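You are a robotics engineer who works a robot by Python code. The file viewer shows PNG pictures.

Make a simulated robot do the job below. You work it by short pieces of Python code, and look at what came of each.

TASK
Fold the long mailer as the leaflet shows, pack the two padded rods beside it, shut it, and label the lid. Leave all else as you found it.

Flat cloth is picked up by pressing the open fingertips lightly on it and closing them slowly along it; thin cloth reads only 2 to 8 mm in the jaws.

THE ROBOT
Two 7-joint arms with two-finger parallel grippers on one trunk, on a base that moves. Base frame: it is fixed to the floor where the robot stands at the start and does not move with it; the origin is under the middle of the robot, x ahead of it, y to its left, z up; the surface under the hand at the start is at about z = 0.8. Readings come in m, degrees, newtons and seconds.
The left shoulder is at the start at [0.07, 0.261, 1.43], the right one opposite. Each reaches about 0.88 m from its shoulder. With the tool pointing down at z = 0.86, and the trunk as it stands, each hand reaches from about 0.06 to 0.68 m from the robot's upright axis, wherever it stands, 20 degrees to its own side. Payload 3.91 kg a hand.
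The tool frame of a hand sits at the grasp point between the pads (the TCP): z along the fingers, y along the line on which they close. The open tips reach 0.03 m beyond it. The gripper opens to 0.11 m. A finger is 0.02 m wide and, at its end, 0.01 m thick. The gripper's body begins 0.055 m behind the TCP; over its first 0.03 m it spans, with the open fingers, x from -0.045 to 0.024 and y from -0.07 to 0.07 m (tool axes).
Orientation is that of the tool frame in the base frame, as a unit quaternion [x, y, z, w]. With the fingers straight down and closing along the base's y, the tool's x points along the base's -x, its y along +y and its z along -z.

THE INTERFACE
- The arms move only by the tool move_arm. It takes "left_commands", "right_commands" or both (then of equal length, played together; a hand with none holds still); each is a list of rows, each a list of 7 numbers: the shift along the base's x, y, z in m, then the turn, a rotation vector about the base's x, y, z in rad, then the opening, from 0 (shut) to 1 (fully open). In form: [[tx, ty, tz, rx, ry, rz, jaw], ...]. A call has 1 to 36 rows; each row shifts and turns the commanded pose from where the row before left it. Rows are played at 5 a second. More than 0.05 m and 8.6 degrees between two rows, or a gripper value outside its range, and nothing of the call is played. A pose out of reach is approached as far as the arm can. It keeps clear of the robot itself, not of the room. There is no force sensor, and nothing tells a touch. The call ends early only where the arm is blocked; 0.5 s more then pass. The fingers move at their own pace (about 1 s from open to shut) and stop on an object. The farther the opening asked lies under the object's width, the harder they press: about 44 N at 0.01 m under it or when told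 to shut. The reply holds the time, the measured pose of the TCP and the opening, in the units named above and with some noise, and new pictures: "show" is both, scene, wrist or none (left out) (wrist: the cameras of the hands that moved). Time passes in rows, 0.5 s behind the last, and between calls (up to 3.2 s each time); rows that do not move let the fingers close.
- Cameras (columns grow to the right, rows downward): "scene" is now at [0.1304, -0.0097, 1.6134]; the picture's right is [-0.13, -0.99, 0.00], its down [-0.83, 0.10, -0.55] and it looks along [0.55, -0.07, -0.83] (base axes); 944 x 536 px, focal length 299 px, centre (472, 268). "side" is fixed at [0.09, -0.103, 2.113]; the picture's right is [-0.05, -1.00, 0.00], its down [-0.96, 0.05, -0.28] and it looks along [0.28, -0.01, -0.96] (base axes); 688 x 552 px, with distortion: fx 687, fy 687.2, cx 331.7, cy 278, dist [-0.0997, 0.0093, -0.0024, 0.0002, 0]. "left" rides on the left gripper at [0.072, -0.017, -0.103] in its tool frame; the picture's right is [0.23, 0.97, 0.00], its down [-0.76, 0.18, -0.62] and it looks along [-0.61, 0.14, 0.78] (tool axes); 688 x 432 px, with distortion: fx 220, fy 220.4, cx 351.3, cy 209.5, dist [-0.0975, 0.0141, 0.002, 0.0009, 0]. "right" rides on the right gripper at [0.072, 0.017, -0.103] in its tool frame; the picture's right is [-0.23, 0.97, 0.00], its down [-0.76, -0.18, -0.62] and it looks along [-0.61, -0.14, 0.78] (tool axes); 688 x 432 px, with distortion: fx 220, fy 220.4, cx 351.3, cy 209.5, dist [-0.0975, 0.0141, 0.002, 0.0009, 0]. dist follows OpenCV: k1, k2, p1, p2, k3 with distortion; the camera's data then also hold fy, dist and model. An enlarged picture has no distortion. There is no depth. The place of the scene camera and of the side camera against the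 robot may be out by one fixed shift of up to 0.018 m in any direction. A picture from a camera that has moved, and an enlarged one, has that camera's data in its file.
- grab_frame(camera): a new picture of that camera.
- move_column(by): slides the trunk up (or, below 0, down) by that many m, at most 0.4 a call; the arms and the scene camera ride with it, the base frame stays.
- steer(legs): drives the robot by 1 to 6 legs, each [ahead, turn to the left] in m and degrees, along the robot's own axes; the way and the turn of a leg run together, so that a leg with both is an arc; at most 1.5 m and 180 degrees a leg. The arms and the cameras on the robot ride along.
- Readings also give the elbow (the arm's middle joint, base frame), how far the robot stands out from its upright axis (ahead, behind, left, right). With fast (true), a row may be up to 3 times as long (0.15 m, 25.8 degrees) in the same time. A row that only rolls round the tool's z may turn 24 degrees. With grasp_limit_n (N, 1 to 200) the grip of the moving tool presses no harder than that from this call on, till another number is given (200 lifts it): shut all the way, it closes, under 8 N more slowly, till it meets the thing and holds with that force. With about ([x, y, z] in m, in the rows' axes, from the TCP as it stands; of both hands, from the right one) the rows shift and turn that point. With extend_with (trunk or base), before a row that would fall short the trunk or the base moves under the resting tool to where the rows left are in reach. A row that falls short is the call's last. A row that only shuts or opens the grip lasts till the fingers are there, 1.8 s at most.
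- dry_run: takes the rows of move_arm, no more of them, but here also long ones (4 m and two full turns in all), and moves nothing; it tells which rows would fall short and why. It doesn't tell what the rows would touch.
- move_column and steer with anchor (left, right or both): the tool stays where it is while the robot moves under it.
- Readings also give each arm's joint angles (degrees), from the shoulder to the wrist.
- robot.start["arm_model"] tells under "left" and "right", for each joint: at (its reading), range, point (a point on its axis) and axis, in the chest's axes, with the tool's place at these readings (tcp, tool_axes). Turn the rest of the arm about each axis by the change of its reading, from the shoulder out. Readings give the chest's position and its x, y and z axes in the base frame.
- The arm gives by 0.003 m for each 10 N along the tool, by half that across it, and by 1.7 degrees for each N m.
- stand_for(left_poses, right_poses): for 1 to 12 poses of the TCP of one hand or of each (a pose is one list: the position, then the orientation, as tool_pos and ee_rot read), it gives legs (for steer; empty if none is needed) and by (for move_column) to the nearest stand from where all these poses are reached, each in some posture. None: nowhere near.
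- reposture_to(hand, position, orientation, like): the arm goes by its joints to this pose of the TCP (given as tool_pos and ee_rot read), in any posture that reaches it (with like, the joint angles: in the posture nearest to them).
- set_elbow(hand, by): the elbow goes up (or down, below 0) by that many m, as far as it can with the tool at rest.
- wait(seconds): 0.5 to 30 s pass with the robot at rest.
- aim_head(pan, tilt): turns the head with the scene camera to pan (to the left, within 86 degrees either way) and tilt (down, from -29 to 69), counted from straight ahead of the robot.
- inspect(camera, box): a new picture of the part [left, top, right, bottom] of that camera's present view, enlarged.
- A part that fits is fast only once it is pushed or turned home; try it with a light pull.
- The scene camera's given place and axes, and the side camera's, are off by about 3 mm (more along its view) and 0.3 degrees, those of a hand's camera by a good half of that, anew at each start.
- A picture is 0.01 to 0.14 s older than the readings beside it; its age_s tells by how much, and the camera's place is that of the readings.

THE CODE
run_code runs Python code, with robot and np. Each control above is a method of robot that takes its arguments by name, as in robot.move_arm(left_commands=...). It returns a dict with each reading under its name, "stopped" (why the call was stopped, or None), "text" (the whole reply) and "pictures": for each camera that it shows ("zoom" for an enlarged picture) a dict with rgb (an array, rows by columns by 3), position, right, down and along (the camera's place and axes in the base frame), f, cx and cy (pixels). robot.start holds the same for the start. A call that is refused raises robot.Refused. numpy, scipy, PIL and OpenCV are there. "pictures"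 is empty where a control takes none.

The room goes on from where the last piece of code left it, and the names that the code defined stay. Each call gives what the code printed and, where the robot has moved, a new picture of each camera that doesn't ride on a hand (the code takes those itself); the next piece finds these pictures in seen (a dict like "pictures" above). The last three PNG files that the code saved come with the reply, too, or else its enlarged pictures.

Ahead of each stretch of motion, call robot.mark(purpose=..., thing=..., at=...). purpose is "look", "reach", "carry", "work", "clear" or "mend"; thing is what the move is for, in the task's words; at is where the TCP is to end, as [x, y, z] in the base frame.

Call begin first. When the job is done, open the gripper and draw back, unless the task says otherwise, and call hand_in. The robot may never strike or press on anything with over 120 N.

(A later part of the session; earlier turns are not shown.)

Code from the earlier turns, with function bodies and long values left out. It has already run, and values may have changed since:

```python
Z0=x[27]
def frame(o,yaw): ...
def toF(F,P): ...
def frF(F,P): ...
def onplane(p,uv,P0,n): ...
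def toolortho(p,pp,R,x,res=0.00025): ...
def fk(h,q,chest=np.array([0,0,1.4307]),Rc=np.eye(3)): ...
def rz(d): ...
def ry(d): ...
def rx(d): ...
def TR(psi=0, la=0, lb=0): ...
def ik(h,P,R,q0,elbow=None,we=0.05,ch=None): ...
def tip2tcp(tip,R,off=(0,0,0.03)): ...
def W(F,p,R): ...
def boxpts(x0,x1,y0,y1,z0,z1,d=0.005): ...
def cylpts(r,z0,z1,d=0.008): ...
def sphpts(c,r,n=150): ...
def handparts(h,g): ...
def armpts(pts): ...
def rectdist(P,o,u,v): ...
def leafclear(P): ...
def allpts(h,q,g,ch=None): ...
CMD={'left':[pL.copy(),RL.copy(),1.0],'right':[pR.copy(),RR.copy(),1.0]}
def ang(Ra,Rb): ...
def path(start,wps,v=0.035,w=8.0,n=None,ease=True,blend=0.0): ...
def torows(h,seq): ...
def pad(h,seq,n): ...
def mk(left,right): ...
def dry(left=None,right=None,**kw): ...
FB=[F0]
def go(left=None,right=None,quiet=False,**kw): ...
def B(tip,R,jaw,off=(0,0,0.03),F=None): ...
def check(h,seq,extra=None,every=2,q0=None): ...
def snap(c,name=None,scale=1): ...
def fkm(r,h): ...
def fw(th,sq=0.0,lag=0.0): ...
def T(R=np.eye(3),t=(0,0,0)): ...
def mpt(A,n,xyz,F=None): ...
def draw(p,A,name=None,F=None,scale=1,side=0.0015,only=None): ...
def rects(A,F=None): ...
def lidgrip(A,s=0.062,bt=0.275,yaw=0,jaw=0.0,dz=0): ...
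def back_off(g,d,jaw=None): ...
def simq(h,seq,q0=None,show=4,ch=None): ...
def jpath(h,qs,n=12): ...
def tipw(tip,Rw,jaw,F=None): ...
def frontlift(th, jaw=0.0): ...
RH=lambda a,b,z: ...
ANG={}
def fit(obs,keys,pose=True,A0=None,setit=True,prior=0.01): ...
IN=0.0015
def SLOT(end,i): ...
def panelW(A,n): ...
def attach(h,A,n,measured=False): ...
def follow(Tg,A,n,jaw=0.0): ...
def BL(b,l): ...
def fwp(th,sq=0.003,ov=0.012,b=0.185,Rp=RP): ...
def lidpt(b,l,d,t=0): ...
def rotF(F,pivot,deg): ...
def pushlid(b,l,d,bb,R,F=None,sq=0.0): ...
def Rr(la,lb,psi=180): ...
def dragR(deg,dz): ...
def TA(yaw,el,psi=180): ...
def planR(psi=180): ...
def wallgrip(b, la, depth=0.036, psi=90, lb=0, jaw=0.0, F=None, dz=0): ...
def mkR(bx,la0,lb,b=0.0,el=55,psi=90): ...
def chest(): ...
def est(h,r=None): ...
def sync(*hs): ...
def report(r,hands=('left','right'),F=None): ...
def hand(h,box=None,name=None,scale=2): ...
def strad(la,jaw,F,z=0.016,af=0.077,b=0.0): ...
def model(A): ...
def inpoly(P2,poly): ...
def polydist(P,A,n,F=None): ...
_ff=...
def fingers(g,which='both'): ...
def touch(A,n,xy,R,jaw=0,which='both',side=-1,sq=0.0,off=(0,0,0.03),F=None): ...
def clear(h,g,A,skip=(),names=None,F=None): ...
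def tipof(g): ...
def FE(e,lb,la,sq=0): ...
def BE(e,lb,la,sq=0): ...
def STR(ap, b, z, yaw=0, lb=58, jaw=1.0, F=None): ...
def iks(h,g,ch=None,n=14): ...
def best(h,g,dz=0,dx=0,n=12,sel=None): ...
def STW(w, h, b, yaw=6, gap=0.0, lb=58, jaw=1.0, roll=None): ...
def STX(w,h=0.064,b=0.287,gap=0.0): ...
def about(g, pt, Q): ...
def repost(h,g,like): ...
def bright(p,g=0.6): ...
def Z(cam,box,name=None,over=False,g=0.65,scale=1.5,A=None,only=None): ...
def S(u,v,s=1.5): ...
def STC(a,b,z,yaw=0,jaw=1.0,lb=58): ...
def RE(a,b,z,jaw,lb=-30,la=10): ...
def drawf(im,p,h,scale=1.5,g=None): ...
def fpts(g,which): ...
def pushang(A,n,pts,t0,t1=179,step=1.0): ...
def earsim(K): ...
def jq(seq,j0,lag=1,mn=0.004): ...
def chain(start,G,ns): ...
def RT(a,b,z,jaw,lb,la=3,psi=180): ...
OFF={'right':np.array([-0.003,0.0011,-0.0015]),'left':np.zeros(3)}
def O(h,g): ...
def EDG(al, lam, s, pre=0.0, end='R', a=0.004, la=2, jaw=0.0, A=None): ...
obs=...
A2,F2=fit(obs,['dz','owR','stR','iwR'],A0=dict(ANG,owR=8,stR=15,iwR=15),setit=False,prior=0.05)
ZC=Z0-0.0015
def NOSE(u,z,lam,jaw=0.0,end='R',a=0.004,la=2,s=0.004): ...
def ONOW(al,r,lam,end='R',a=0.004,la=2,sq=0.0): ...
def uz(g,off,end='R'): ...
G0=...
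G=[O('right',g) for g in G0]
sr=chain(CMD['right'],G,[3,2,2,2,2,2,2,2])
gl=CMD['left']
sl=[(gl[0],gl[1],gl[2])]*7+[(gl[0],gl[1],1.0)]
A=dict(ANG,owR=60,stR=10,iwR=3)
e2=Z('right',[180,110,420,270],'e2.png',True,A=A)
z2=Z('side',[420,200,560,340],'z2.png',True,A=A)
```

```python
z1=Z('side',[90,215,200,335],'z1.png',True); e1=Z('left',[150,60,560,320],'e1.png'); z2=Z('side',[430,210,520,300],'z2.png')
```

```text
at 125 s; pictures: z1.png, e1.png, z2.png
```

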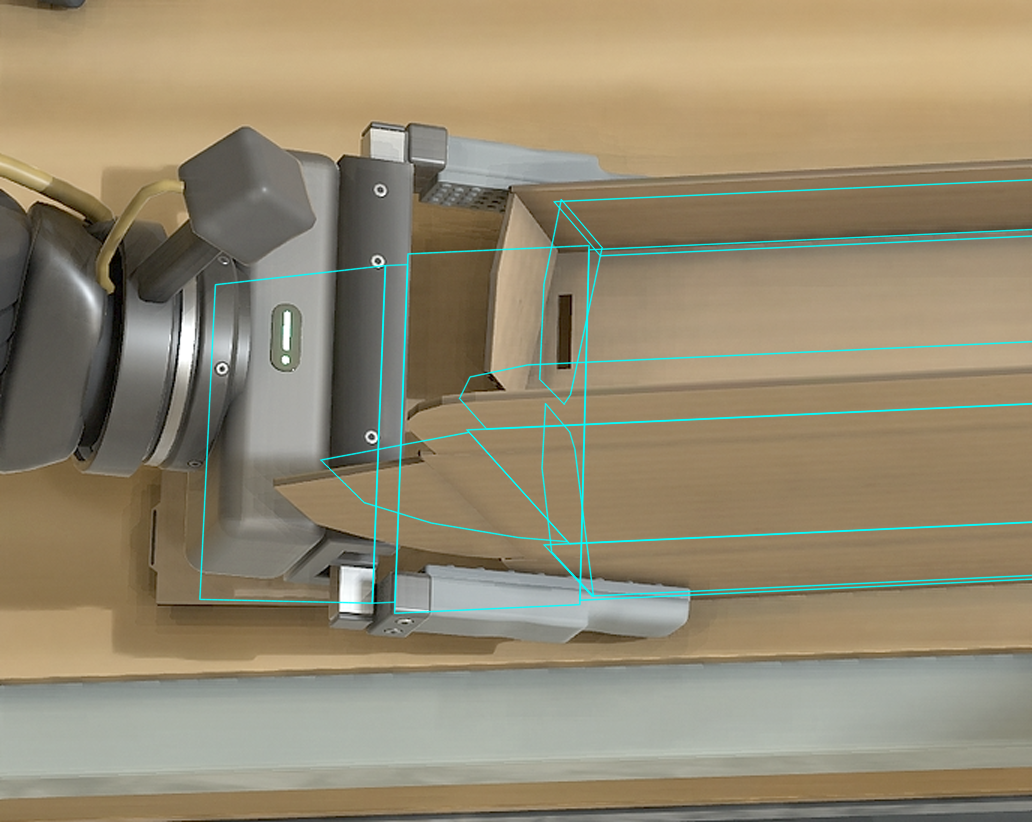

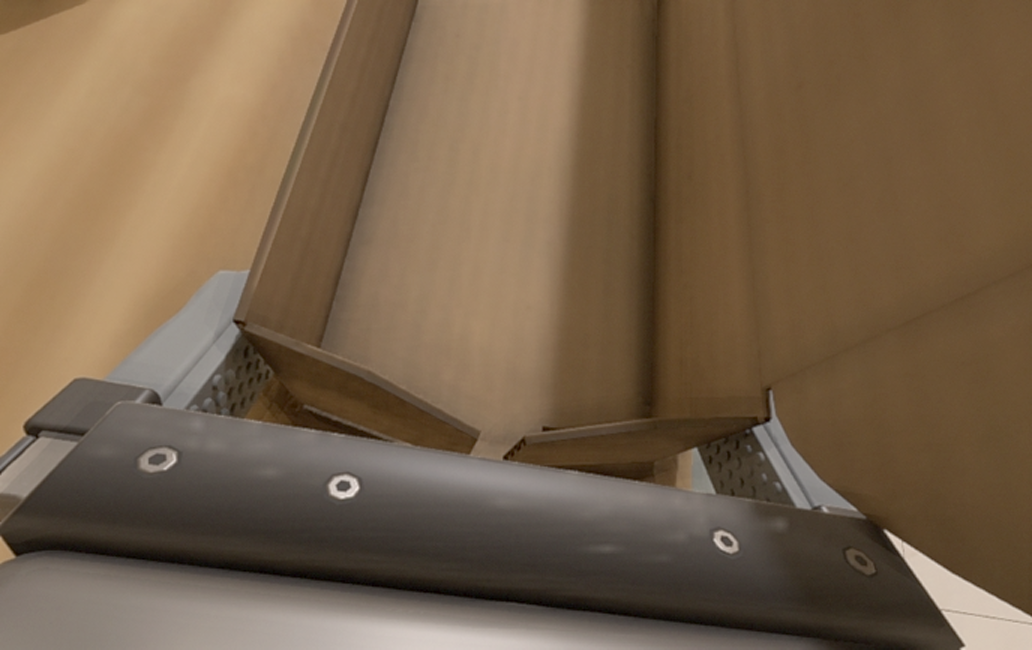

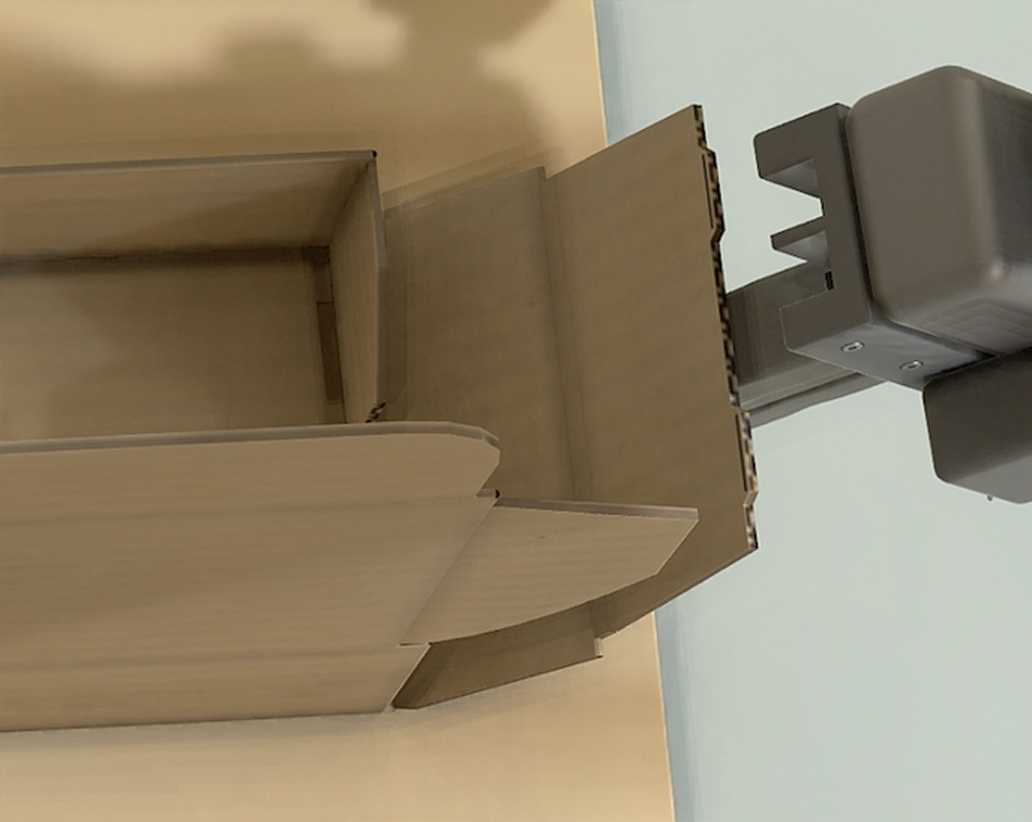

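```python
obs=[(z1,S(565,295),*SLOT('L',0)),(z1,S(564,368),*SLOT('L',1)),(z1,S(512,189),'front',(0.0525,0.305,0)),(z1,S(275,484),'sfL',(-0.084,0.043,0)),(z1,S(503,560),'back',(-0.053,0.305,-IN)),(z1,S(157,602),'iwL',(-0.0475,0.0495,IN)),
(z2,S(374,154),'front',(0.0525,-0.305,0)),(z2,S(324,302),*SLOT('R',0)),(z2,S(333,400),*SLOT('R',1)),(z2,S(697,513),'sfR',(-0.084,-0.043,0)),(z2,S(497,494),'lid',(-0.103,-0.298,0)),(z2,S(697,105),'iwR',(0.0475,-0.0495,0)),(z2,S(754,549),'iwR',(-0.0475,-0.0495,0)),(z2,S(541,167),'owR',(0.0543,-0.053,0)),(z2,S(599,656),'owR',(-0.0543,-0.053,0)),(z2,S(428,647),'back',(-0.053,-0.305,-IN)),
(e2,S(375,28),'front',(0.0525,-0.305,0)),(e2,S(341,252),'iwR',(0.0475,-0.0495,0)),(e2,S(583,24),'iwR',(0.051,0,-IN))]
A2,F2=fit(obs,['dz','pitch','front','back','lid','owR','stR','iwR'],A0=dict(ANG,owR=50,stR=15,iwR=5),setit=False,prior=0.05); print(toF(FB[0],frF(F2,[0,-0.305,0])))
draw(bright(e2),A2,'e2.png',F=F2,scale=1.5); draw(bright(z2),A2,'z2.png',F=F2,scale=1.5)
```

```text
shift mm [ 0.9 11.9] yaw 0.24 {'dz': 0.4, 'pitch': 0.1, 'front': 88.8, 'back': 90.3, 'lid': -0.7, 'owR': 48.9, 'stR': -5.1, 'iwR': 26.9} res mm [0.4 0.2 0.6 0.7 0.8 0.2 0.8 0.6 0.9 0.3 0.6 0.5 0.2 0.2 0.2 0.6 1.1 1.  0.3]
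[ 0.0022 -0.2931  0.    ]
at 125 s; pictures: e2.png, z2.png
```

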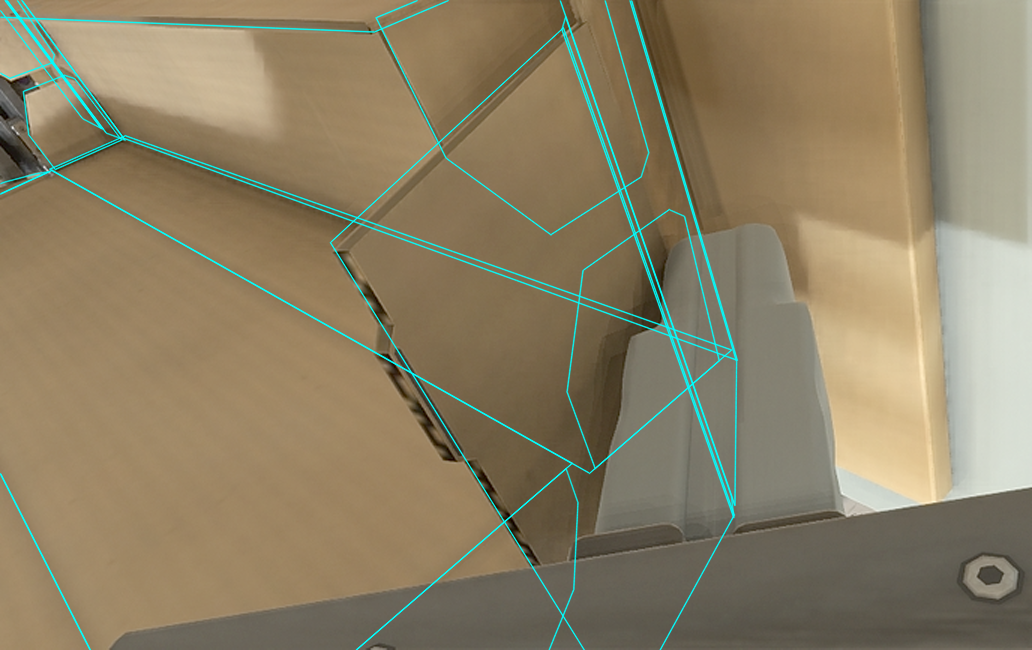

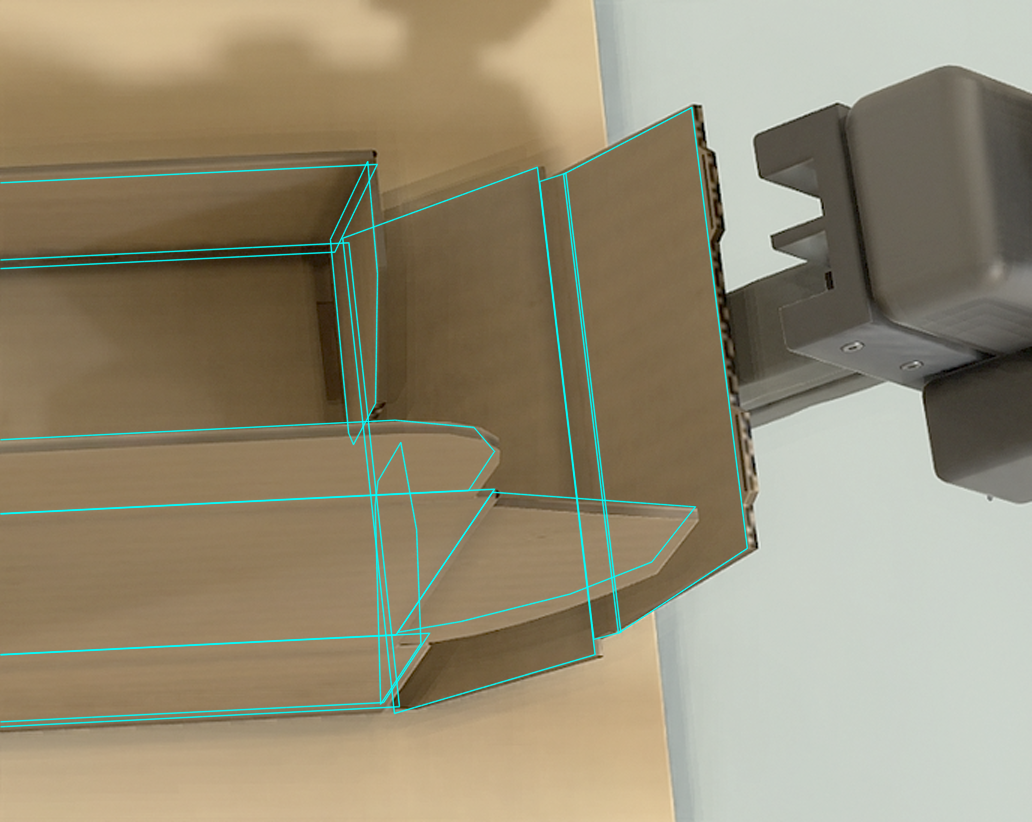

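```python
FB[0]=F2; ANG.update(front=89.5,back=90,lid=-0.4,owR=49,stR=10,iwR=12)
OFF['right']=np.array([-0.001,0.001,0.0])
G=[O('right',g) for g in (ONOW(60,0.046,42),ONOW(75,0.047,41),ONOW(84,0.047,40),ONOW(90,0.047,40,sq=0.0003))]
c=tuple(CMD['right']); sr=[c,c]+chain(c,G,[2,2,2,2]); gl=CMD['left']; sl=[(gl[0],gl[1],0.1065/0.11)]
dry(sl,sr)
robot.mark(purpose='work',thing='right end wall of the mailer',at=sr[-1][0].round(3).tolist())
r=go(sl,sr)
A=dict(ANG,owR=90)
e2=Z('right',[180,110,420,270],'e2.png',True,A=A); z2=Z('side',[430,210,520,300],'z2.png',True,A=A); z1=Z('side',[90,215,200,335],'z1.png',True)
```

```text
left n 10 max step 0.0 0.0
right n 10 max step 0.0062 0.5
every row is in reach
left tip [-0.0008  0.2666  0.0099] give mm [ 0.9  2.  -0.6] rot [-0.   0.2  0.1] w 0.1087 q [54, 37, -115, 61, -2, 44, -139] elb [0.32 0.47 1.19]
right tip [ 0.0042 -0.3139  0.0349] give mm [ 1.4  0.2 -1.2] rot [ 0.2  0.1 -0.2] w 0.0 q [61, 47, -105, 55, -41, 43, -75] elb [ 0.31 -0.52  1.24]
t 127.2 chest [0.0003, 0.0013, 1.3869] stopped None
at 127 s; pictures: scene, side, e2.png, z2.png, z1.png
```

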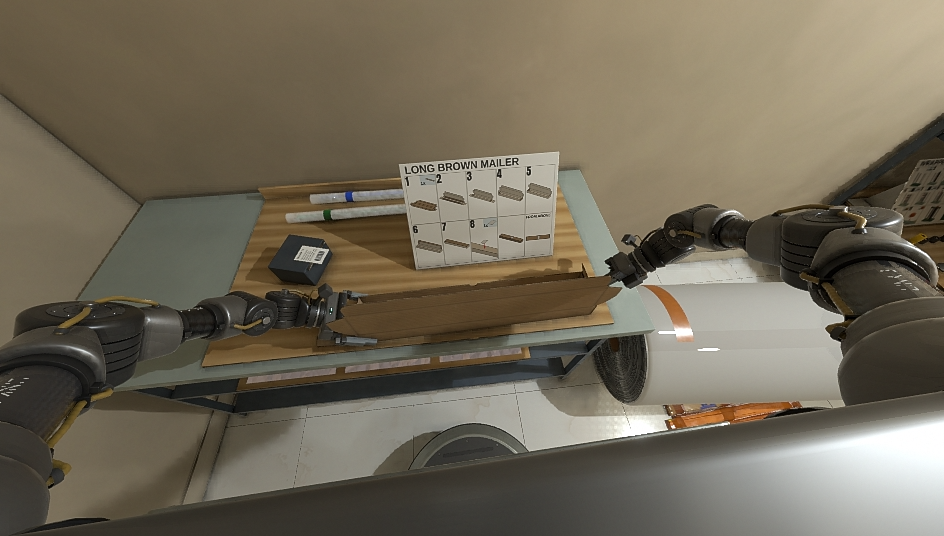

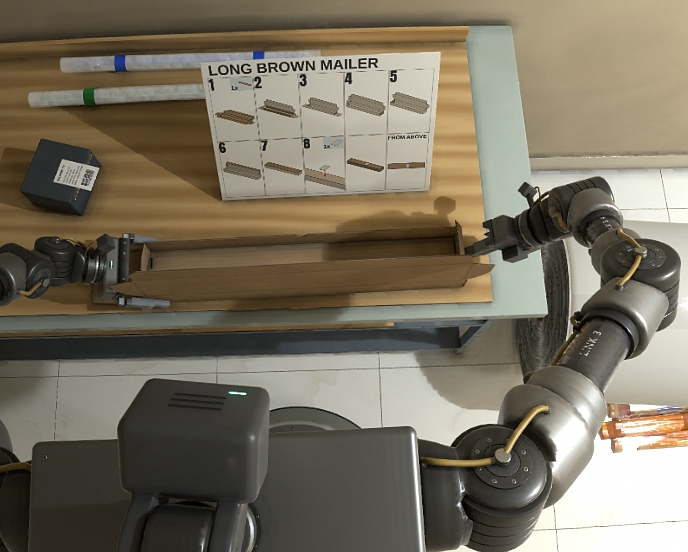

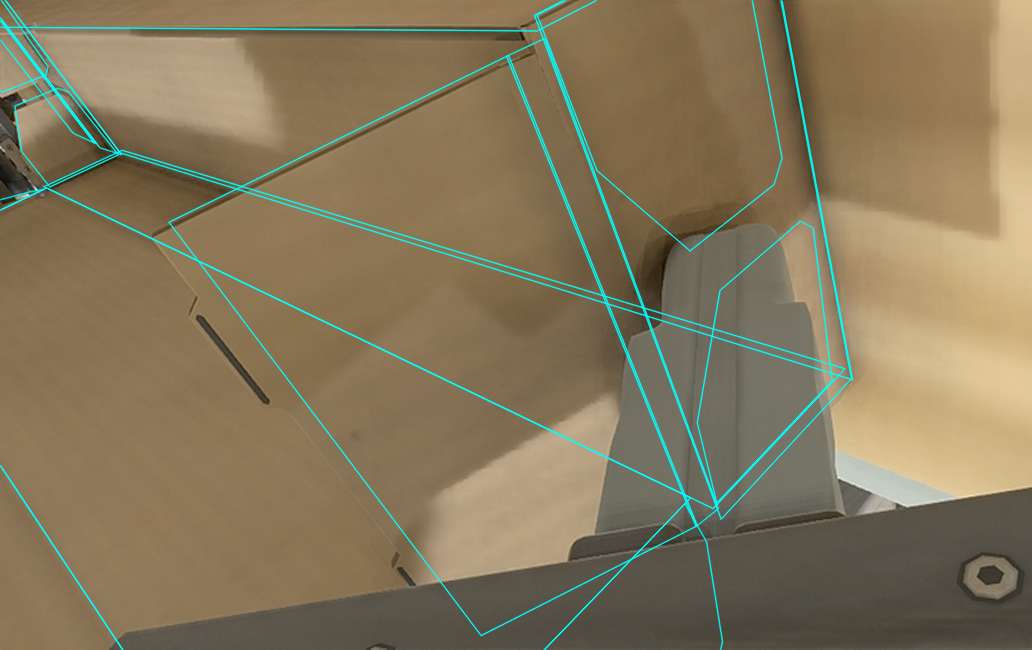

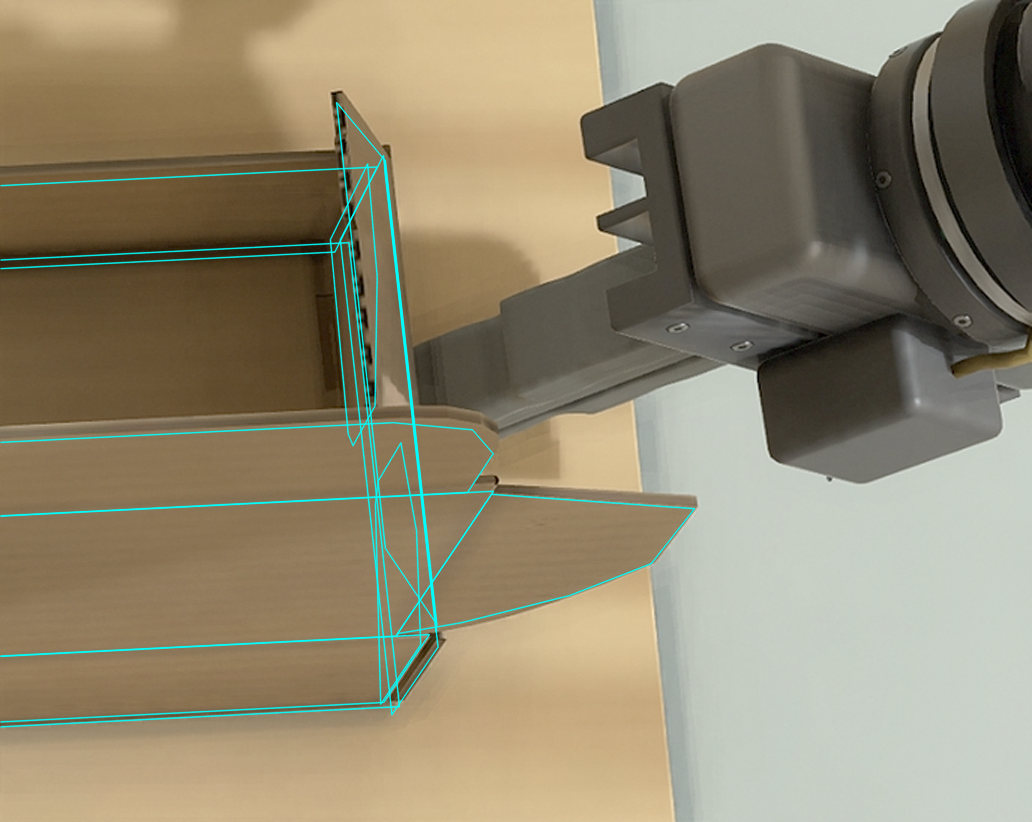

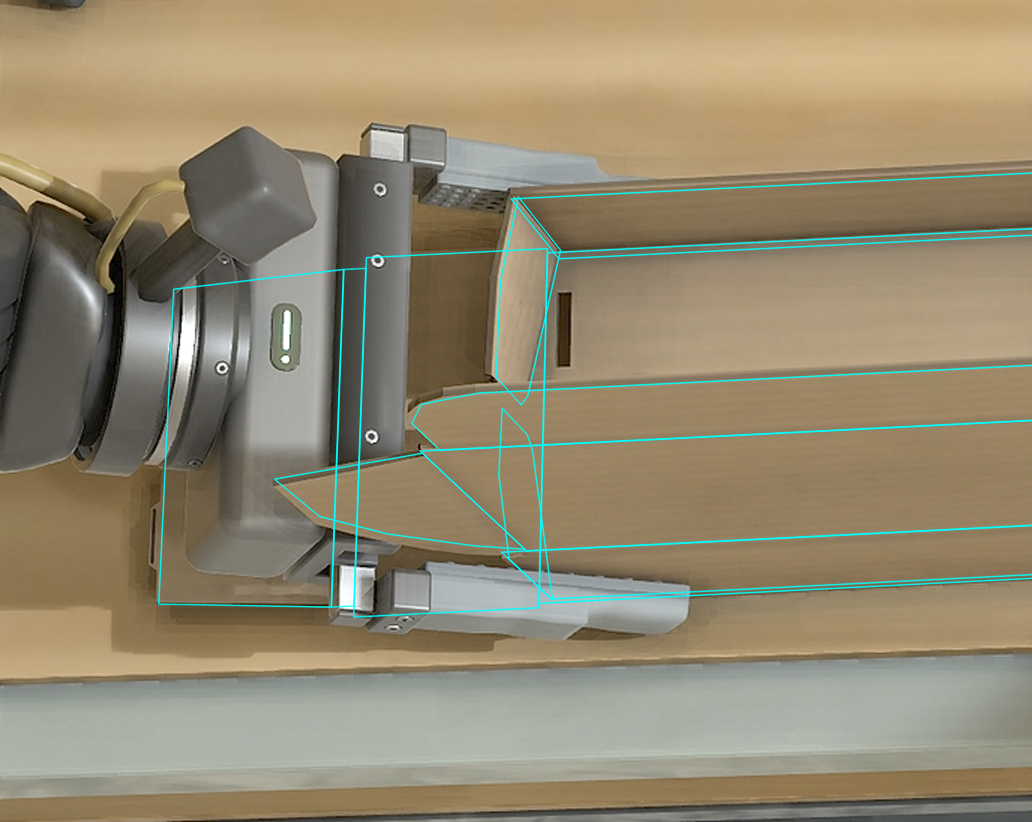

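```python
FB[0]=frame(frF(FB[0],[0.0008,0,0]),np.arctan2(FB[0][1][1,0],FB[0][1][0,0])+0.0013); ANG.update(front=89.5,back=90.5,lid=-0.5,owR=90,stR=12,iwR=11)
def ROLL(phi,r,lam,g,end='R',a=0.004,la=2,sq=0.0):
    sg=-1 if end=='R' else 1; R=TR(180,la,sg*lam); iy=np.sign(R[1,1])*(-sg); st=min(0.56*phi,88); A=dict(ANG,**{'ow'+end:90,'st'+end:st,'iw'+end:phi-st})
    return touch(A,'iw'+end,(a,sg*r),R,g/0.11,which='+' if iy>0 else '-',sq=sq,off=(0,iy*(g/2+0.004),0.029)),A
def outer(gp,end='R'):
    sg=-1 if end=='R' else 1; iy=np.sign(gp[1][1,1])*(-sg); return uz(gp,(0,-iy*gp[2]*0.055,0.03),end)
for phi,r,lam in ((40,0.004,40),(50,0.009,40),(65,0.017,38),(80,0.023,33),(95,0.027,27),(110,0.029,21),(125,0.031,15),(140,0.033,9),(160,0.035,3),(178,0.037,0)):
    row=[]
    for g in (0.012,0.02,0.028,0.036,0.044):
        gp,A=ROLL(phi,r,lam,g); row.append((g,outer(gp).tolist()))
    print(phi,r,lam,'nose',uz(gp,(0,-0.032,0.026)),row)
```

```text
40 0.004 40 nose [-0.0051  0.0704] [(0.012, [0.0092, 0.0532]), (0.02, [0.0153, 0.0481]), (0.028, [0.0214, 0.0429]), (0.036, [0.0276, 0.0378]), (0.044, [0.0337, 0.0326])]
50 0.009 40 nose [-0.0108  0.0728] [(0.012, [0.0035, 0.0556]), (0.02, [0.0096, 0.0505]), (0.028, [0.0157, 0.0453]), (0.036, [0.0219, 0.0402]), (0.044, [0.028, 0.0351])]
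65 0.017 38 nose [-0.0206  0.0748] [(0.012, [-0.0057, 0.0581]), (0.02, [0.0006, 0.0532]), (0.028, [0.0069, 0.0483]), (0.036, [0.0132, 0.0433]), (0.044, [0.0195, 0.0384])]
80 0.023 33 nose [-0.0299  0.0716] [(0.012, [-0.0136, 0.0563]), (0.02, [-0.0069, 0.0519]), (0.028, [-0.0002, 0.0475]), (0.036, [0.0065, 0.0432]), (0.044, [0.0132, 0.0388])]
95 0.027 27 nose [-0.0365  0.0647] [(0.012, [-0.0187, 0.0511]), (0.02, [-0.0116, 0.0475]), (0.028, [-0.0045, 0.0438]), (0.036, [0.0027, 0.0402]), (0.044, [0.0098, 0.0366])]
110 0.029 21 nose [-0.0392  0.0559] [(0.012, [-0.0201, 0.0443]), (0.02, [-0.0127, 0.0414]), (0.028, [-0.0052, 0.0386]), (0.036, [0.0023, 0.0357]), (0.044, [0.0097, 0.0328])]
125 0.031 15 nose [-0.0396  0.0463] [(0.012, [-0.0194, 0.0368]), (0.02, [-0.0117, 0.0347]), (0.028, [-0.004, 0.0326]), (0.036, [0.0038, 0.0306]), (0.044, [0.0115, 0.0285])]
140 0.033 9 nose [-0.0373  0.0365] [(0.012, [-0.0162, 0.0291]), (0.02, [-0.0083, 0.0279]), (0.028, [-0.0004, 0.0266]), (0.036, [0.0075, 0.0254]), (0.044, [0.0154, 0.0241])]
160 0.035 3 nose [-0.0297  0.0256] [(0.012, [-0.0079, 0.0205]), (0.02, [0.0001, 0.02]), (0.028, [0.0081, 0.0196]), (0.036, [0.0161, 0.0192]), (0.044, [0.0241, 0.0188])]
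178 0.037 0 nose [-0.0193  0.0194] [(0.012, [0.0027, 0.0154]), (0.02, [0.0107, 0.0154]), (0.028, [0.0187, 0.0154]), (0.036, [0.0267, 0.0154]), (0.044, [0.0347, 0.0154])]
at 127 s; pictures: none, as the robot has not moved
```

```python
KC=[(40,0.004,40,0.010),(50,0.009,40,0.02),(65,0.017,38,0.029),(80,0.023,33,0.036),(95,0.027,27,0.040),(110,0.029,21,0.040)]
G0=[NOSE(0.001,0.059,40)]+[ROLL(*k)[0] for k in KC]
for k,g in zip(KC,G0[1:]): print(k,outer(g),clear('right',g,ROLL(*k)[1],skip=('iwR',)))
G=[O('right',g) for g in G0]
sr=jq(chain(CMD['right'],G,[2,2,2,2,2,2,2]),0.0,lag=1)
print([round(s[2]*110) for s in sr]); check('right',sr); dry(None,sr)
robot.mark(purpose='work',thing='right inner wall of the mailer',at=sr[-1][0].round(3).tolist())
r=go(None,sr)
A=ROLL(*KC[-1])[1]
e2=Z('right',[200,100,440,260],'e2.png',True,A=A); z2=Z('side',[430,210,520,300],'z2.png',True,A=A)
```

```text
(40, 0.004, 40, 0.01) [0.0076 0.0545] f-/stR 1 f+/owR 6 f+/stR 6 f-/owR 6
(50, 0.009, 40, 0.02) [0.0096 0.0505] f-/stR 4 f+/owR 8 f+/stR 8 f-/owR 10
(65, 0.017, 38, 0.029) [0.0077 0.0476] f+/owR 6 f+/stR 8 f+/feR 11 f+/beR 11
(80, 0.023, 33, 0.036) [0.0065 0.0432] f+/owR 5 f+/beR 7 f+/feR 9 f+/stR 9
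(95, 0.027, 27, 0.04) [0.0062 0.0384] f+/owR 5 f+/beR 5 f+/feR 8 f+/stR 11
(110, 0.029, 21, 0.04) [0.006  0.0343] f+/beR 4 f+/owR 4 f+/feR 8 f+/stR 11
[0, 0, 0, 5, 10, 15, 20, 25, 29, 29, 36, 40, 40, 40]
right end q [  67.   48. -105.   75.  -47.   13.  -64.] elbow [ 0.319 -0.52   1.27 ]
  
right n 14 max step 0.0061 3.0
every row is in reach
left tip [-0.0024  0.2822  0.0114] give mm [ 0.1 17.8  0.5] rot [-1.   0.  -0.8] w 0.1092 q [54, 38, -115, 59, -2, 48, -140] elb [0.32 0.47 1.19]
right tip [ 0.0029 -0.3102  0.0405] give mm [ -0.2 -14.9   0.9] rot [-2.  -0.1 -0.7] w 0.0371 q [67, 49, -105, 75, -48, 12, -64] elb [ 0.32 -0.52  1.27]
t 130.6 chest [0.0001, 0.0013, 1.3869] stopped None
at 131 s; pictures: scene, side, e2.png, z2.png
```

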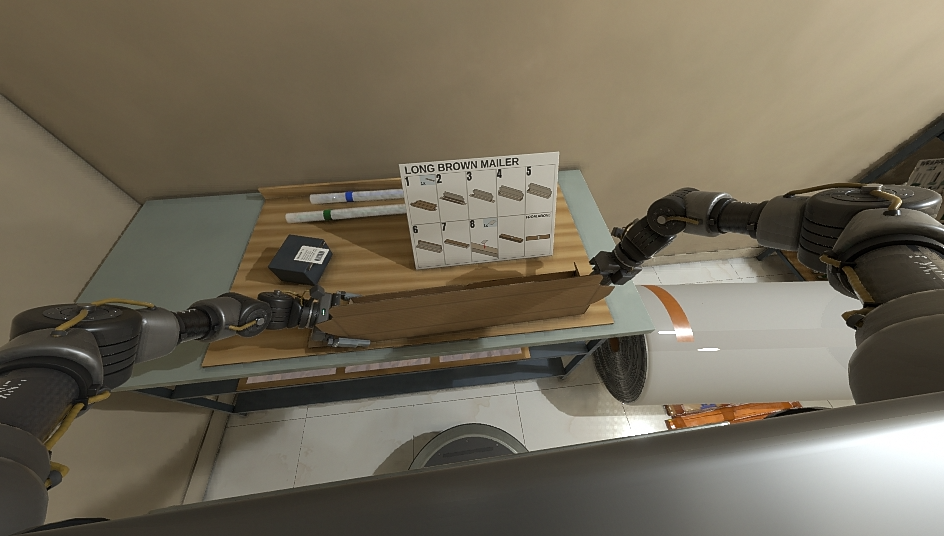

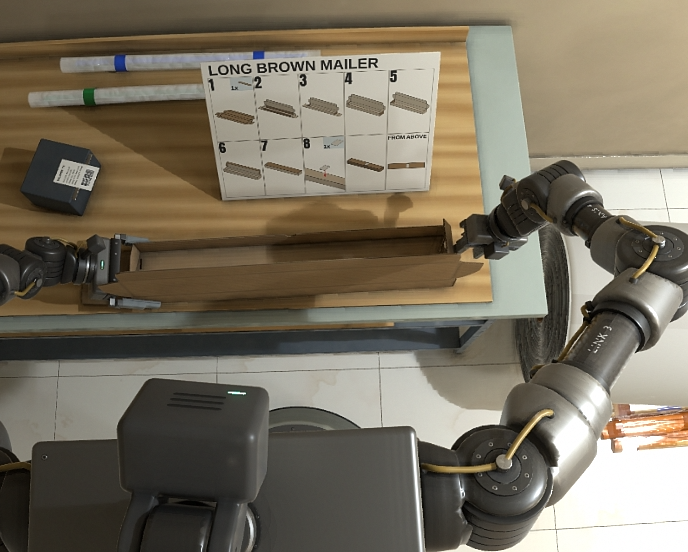

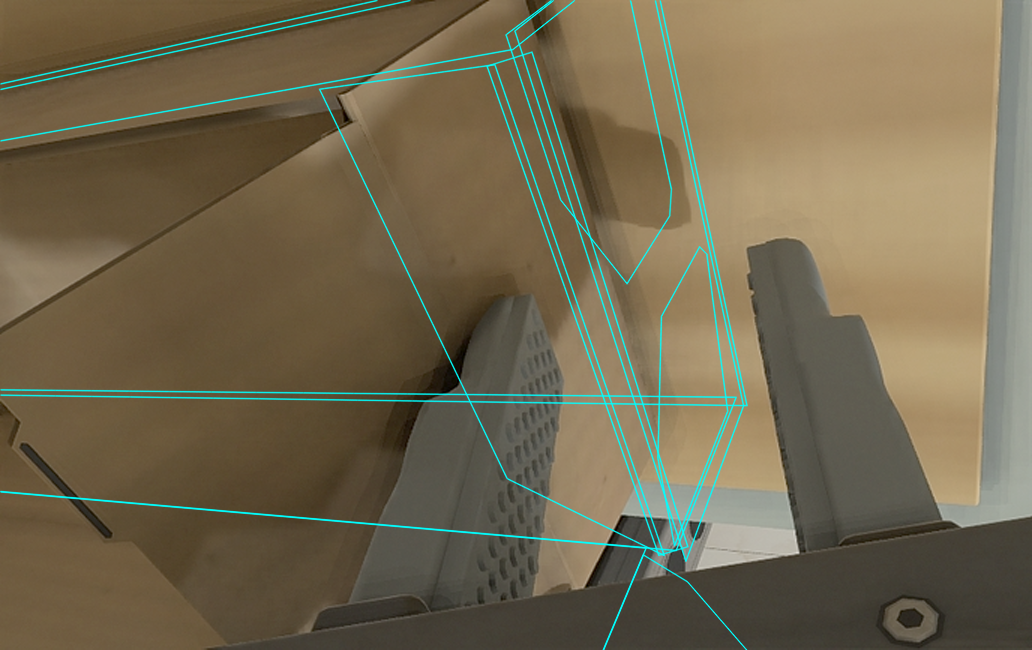

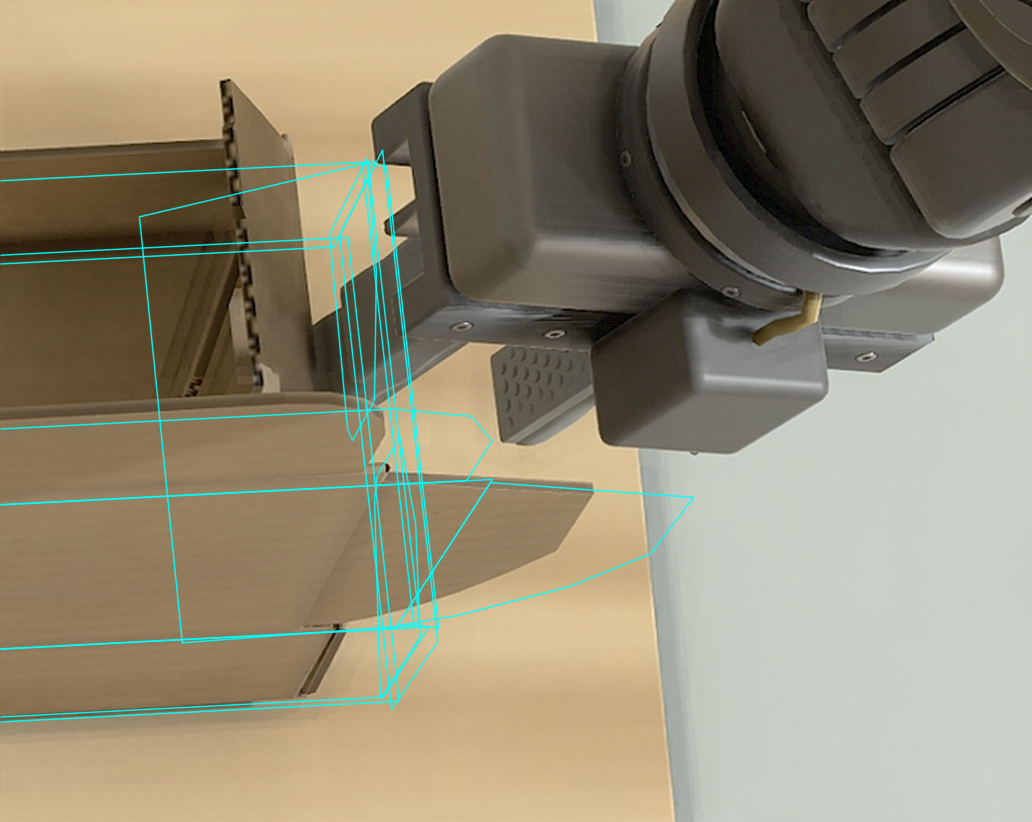

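```python
jw=0.04/0.11
G=[O('right',g) for g in (NOSE(0.002,0.049,24,jw),NOSE(0.016,0.045,28,jw),NOSE(0.034,0.040,33,jw),NOSE(0.052,0.052,33,jw),NOSE(0.058,0.068,33,jw))]
sr=chain(CMD['right'],G,[5,2,2,2,2]); check('right',sr); dry(None,sr)
robot.mark(purpose='mend',thing='right inner wall of the mailer',at=sr[-1][0].round(3).tolist())
r=go(None,sr)
A=dict(ANG,owR=55)
e2=Z('right',[120,60,440,270],'e2.png',True,A=A); z2=Z('side',[430,210,520,300],'z2.png',True,A=A); z1=Z('side',[90,215,200,335],'z1.png',True)
```

```text
right end q [  65.   49. -111.   50.  -45.   44.  -80.] elbow [ 0.313 -0.523  1.264]
  f+-z 0.002@8
right n 13 max step 0.0108 2.5
every row is in reach
left tip [-0.001   0.2651  0.0116] give mm [1.4 0.7 0.7] rot [-0.9 -0.1 -0.4] w 0.1087 q [54, 37, -114, 60, -2, 46, -139] elb [0.32 0.46 1.19]
right tip [ 0.0021 -0.3868  0.0479] give mm [-0.7  1.2  1.1] rot [-0.   0.1 -0. ] w 0.0406 q [65, 49, -110, 50, -46, 43, -81] elb [ 0.31 -0.53  1.26]
t 133.7 chest [-0.0001, 0.0016, 1.3869] stopped None
at 134 s; pictures: scene, side, e2.png, z2.png, z1.png
```

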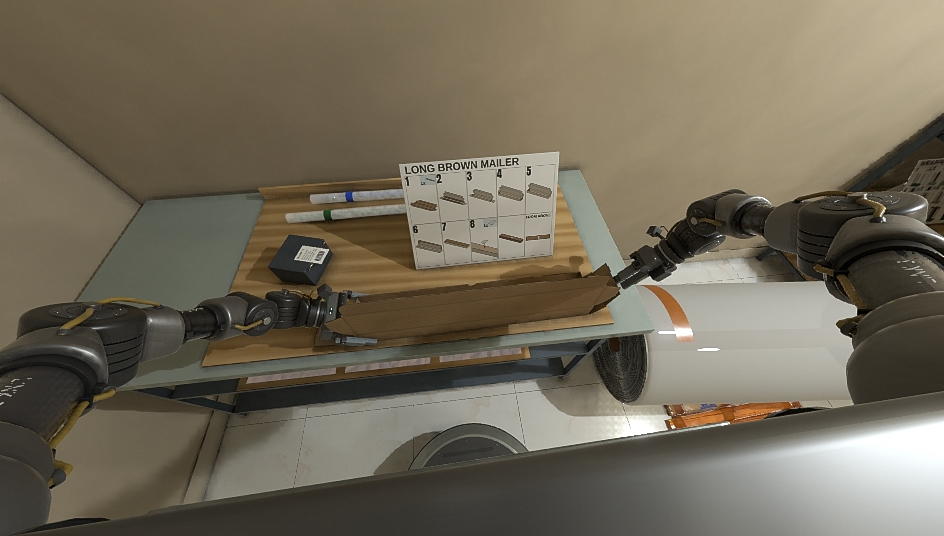

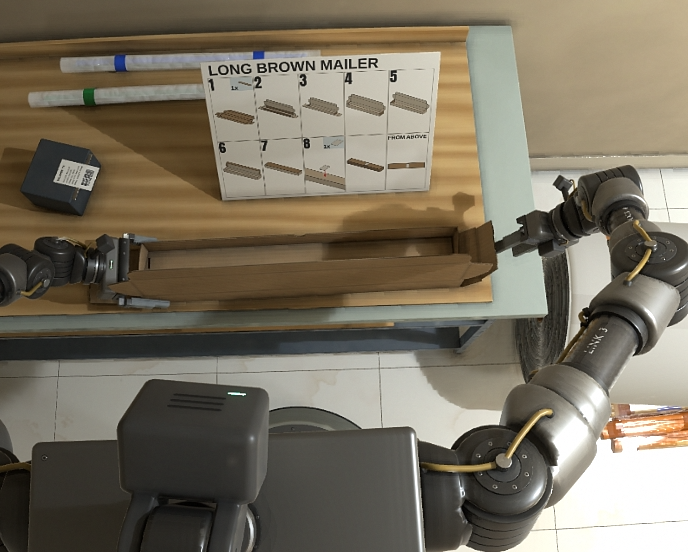

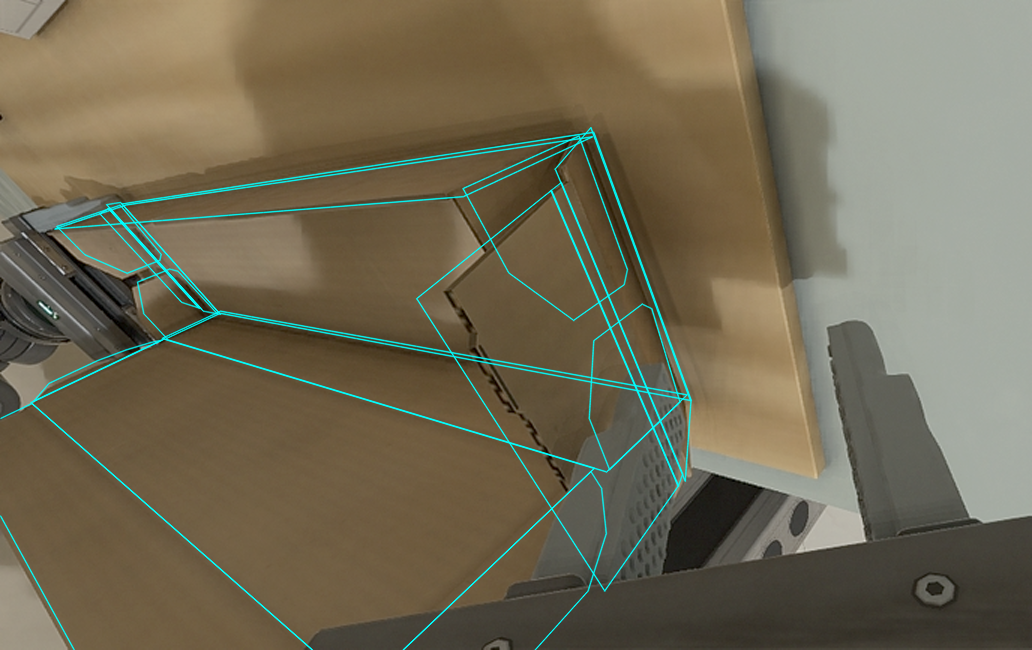

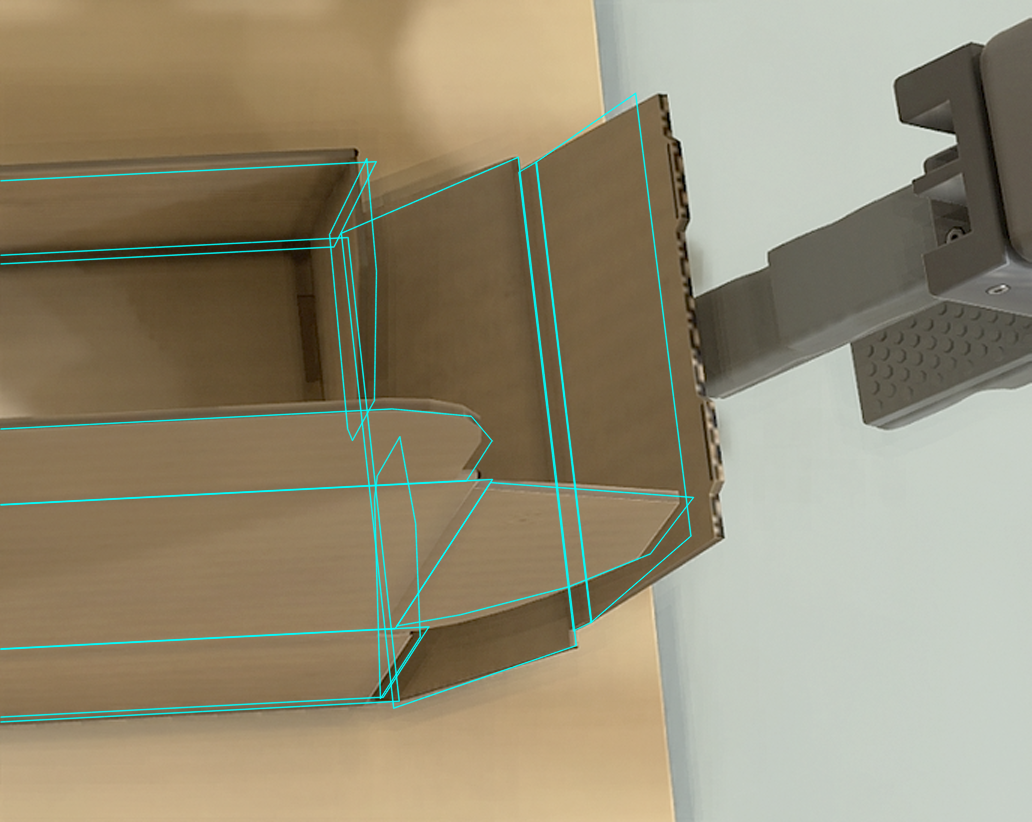

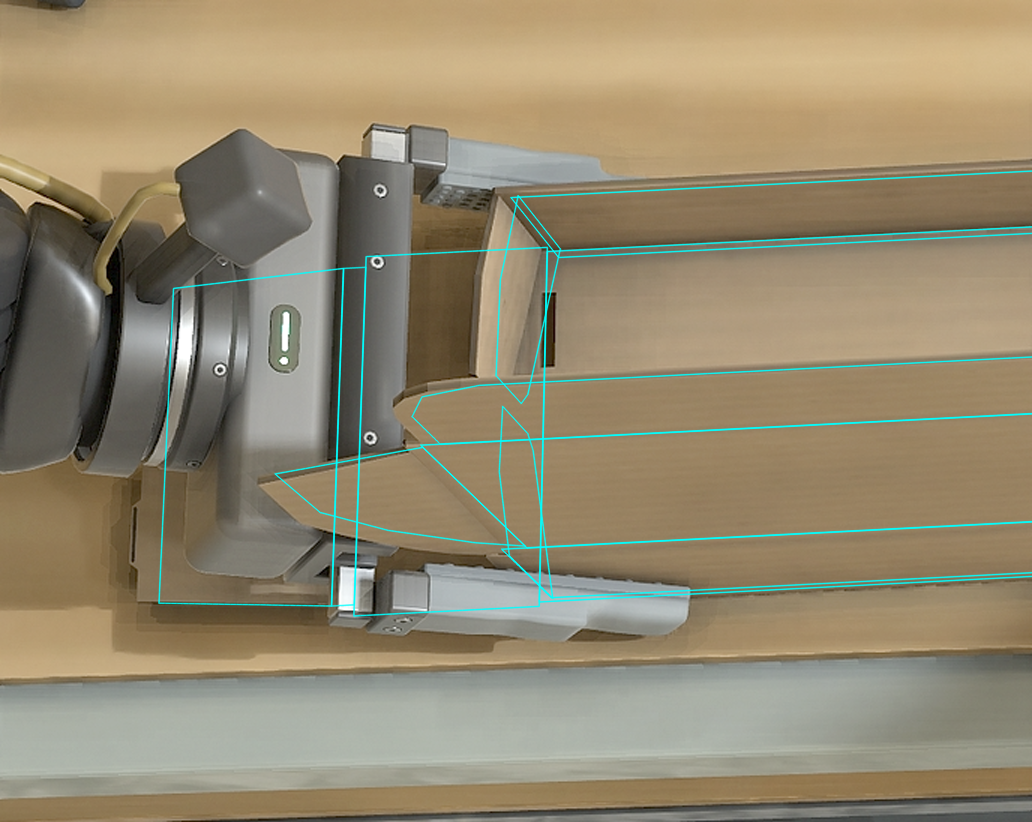

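```python
obs=[(z1,S(549,293),*SLOT('L',0)),(z1,S(548,365),*SLOT('L',1)),(z1,S(496,190),'front',(0.0525,0.305,0)),(z1,S(259,482),'sfL',(-0.084,0.043,0)),(z1,S(491,556),'back',(-0.053,0.305,-IN)),(z1,S(139,601),'iwL',(-0.0475,0.0495,IN)),
(z2,S(356,153),'front',(0.0525,-0.305,0)),(z2,S(306,296),*SLOT('R',0)),(z2,S(314,381),*SLOT('R',1)),(z2,S(680,497),'sfR',(-0.084,-0.043,0)),(z2,S(479,475),'lid',(-0.103,-0.298,0)),(z2,S(662,95),'iwR',(0.0475,-0.0495,0)),(z2,S(720,539),'iwR',(-0.0475,-0.0495,0)),(z2,S(517,157),'owR',(0.0543,-0.053,0)),(z2,S(575,646),'owR',(-0.0543,-0.053,0)),(z2,S(413,633),'back',(-0.053,-0.305,-IN)),
(e2,S(454,196),'front',(0.0525,-0.305,0)),(e2,S(448,292),'iwR',(0.0475,-0.0495,0)),(e2,S(566,183),'stR',(0.051,0,-IN))]
A2,F2=fit(obs,['dz','pitch','front','back','lid','owR','iwR'],A0=dict(ANG,owR=50,stR=10,iwR=10),setit=False,prior=0.05); print(toF(FB[0],frF(F2,[0,-0.305,0])))
FB[0]=F2; ANG.update({k:A2[k] for k in ('front','back','lid','owR','stR','iwR')})
print(uz(CMD['right'],(0,-0.03,0.026)), clear('right',est('right')+(jw,),ANG))
e3=Z('left',[380,150,560,300],'e3.png'); z3=Z('scene',[540,240,660,320],'z3.png')
```

```text
shift mm [-0.1  3.8] yaw 0.1 {'dz': 2.5, 'pitch': 0.2, 'front': 90.2, 'back': 91.3, 'lid': -1.4, 'owR': 52.2, 'iwR': 8.5} res mm [0.4 0.6 0.9 1.6 1.7 0.5 0.7 0.8 2.7 0.4 1.1 0.5 0.8 0.5 0.5 0.3 1.2 0.7 1.5]
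[ 0.0004 -0.3012  0.    ]
[0.0608 0.068 ] f-/iwR 13 f-/stR 27 f-/owR 33 f+/table 34
at 134 s; pictures: e3.png, z3.png
```

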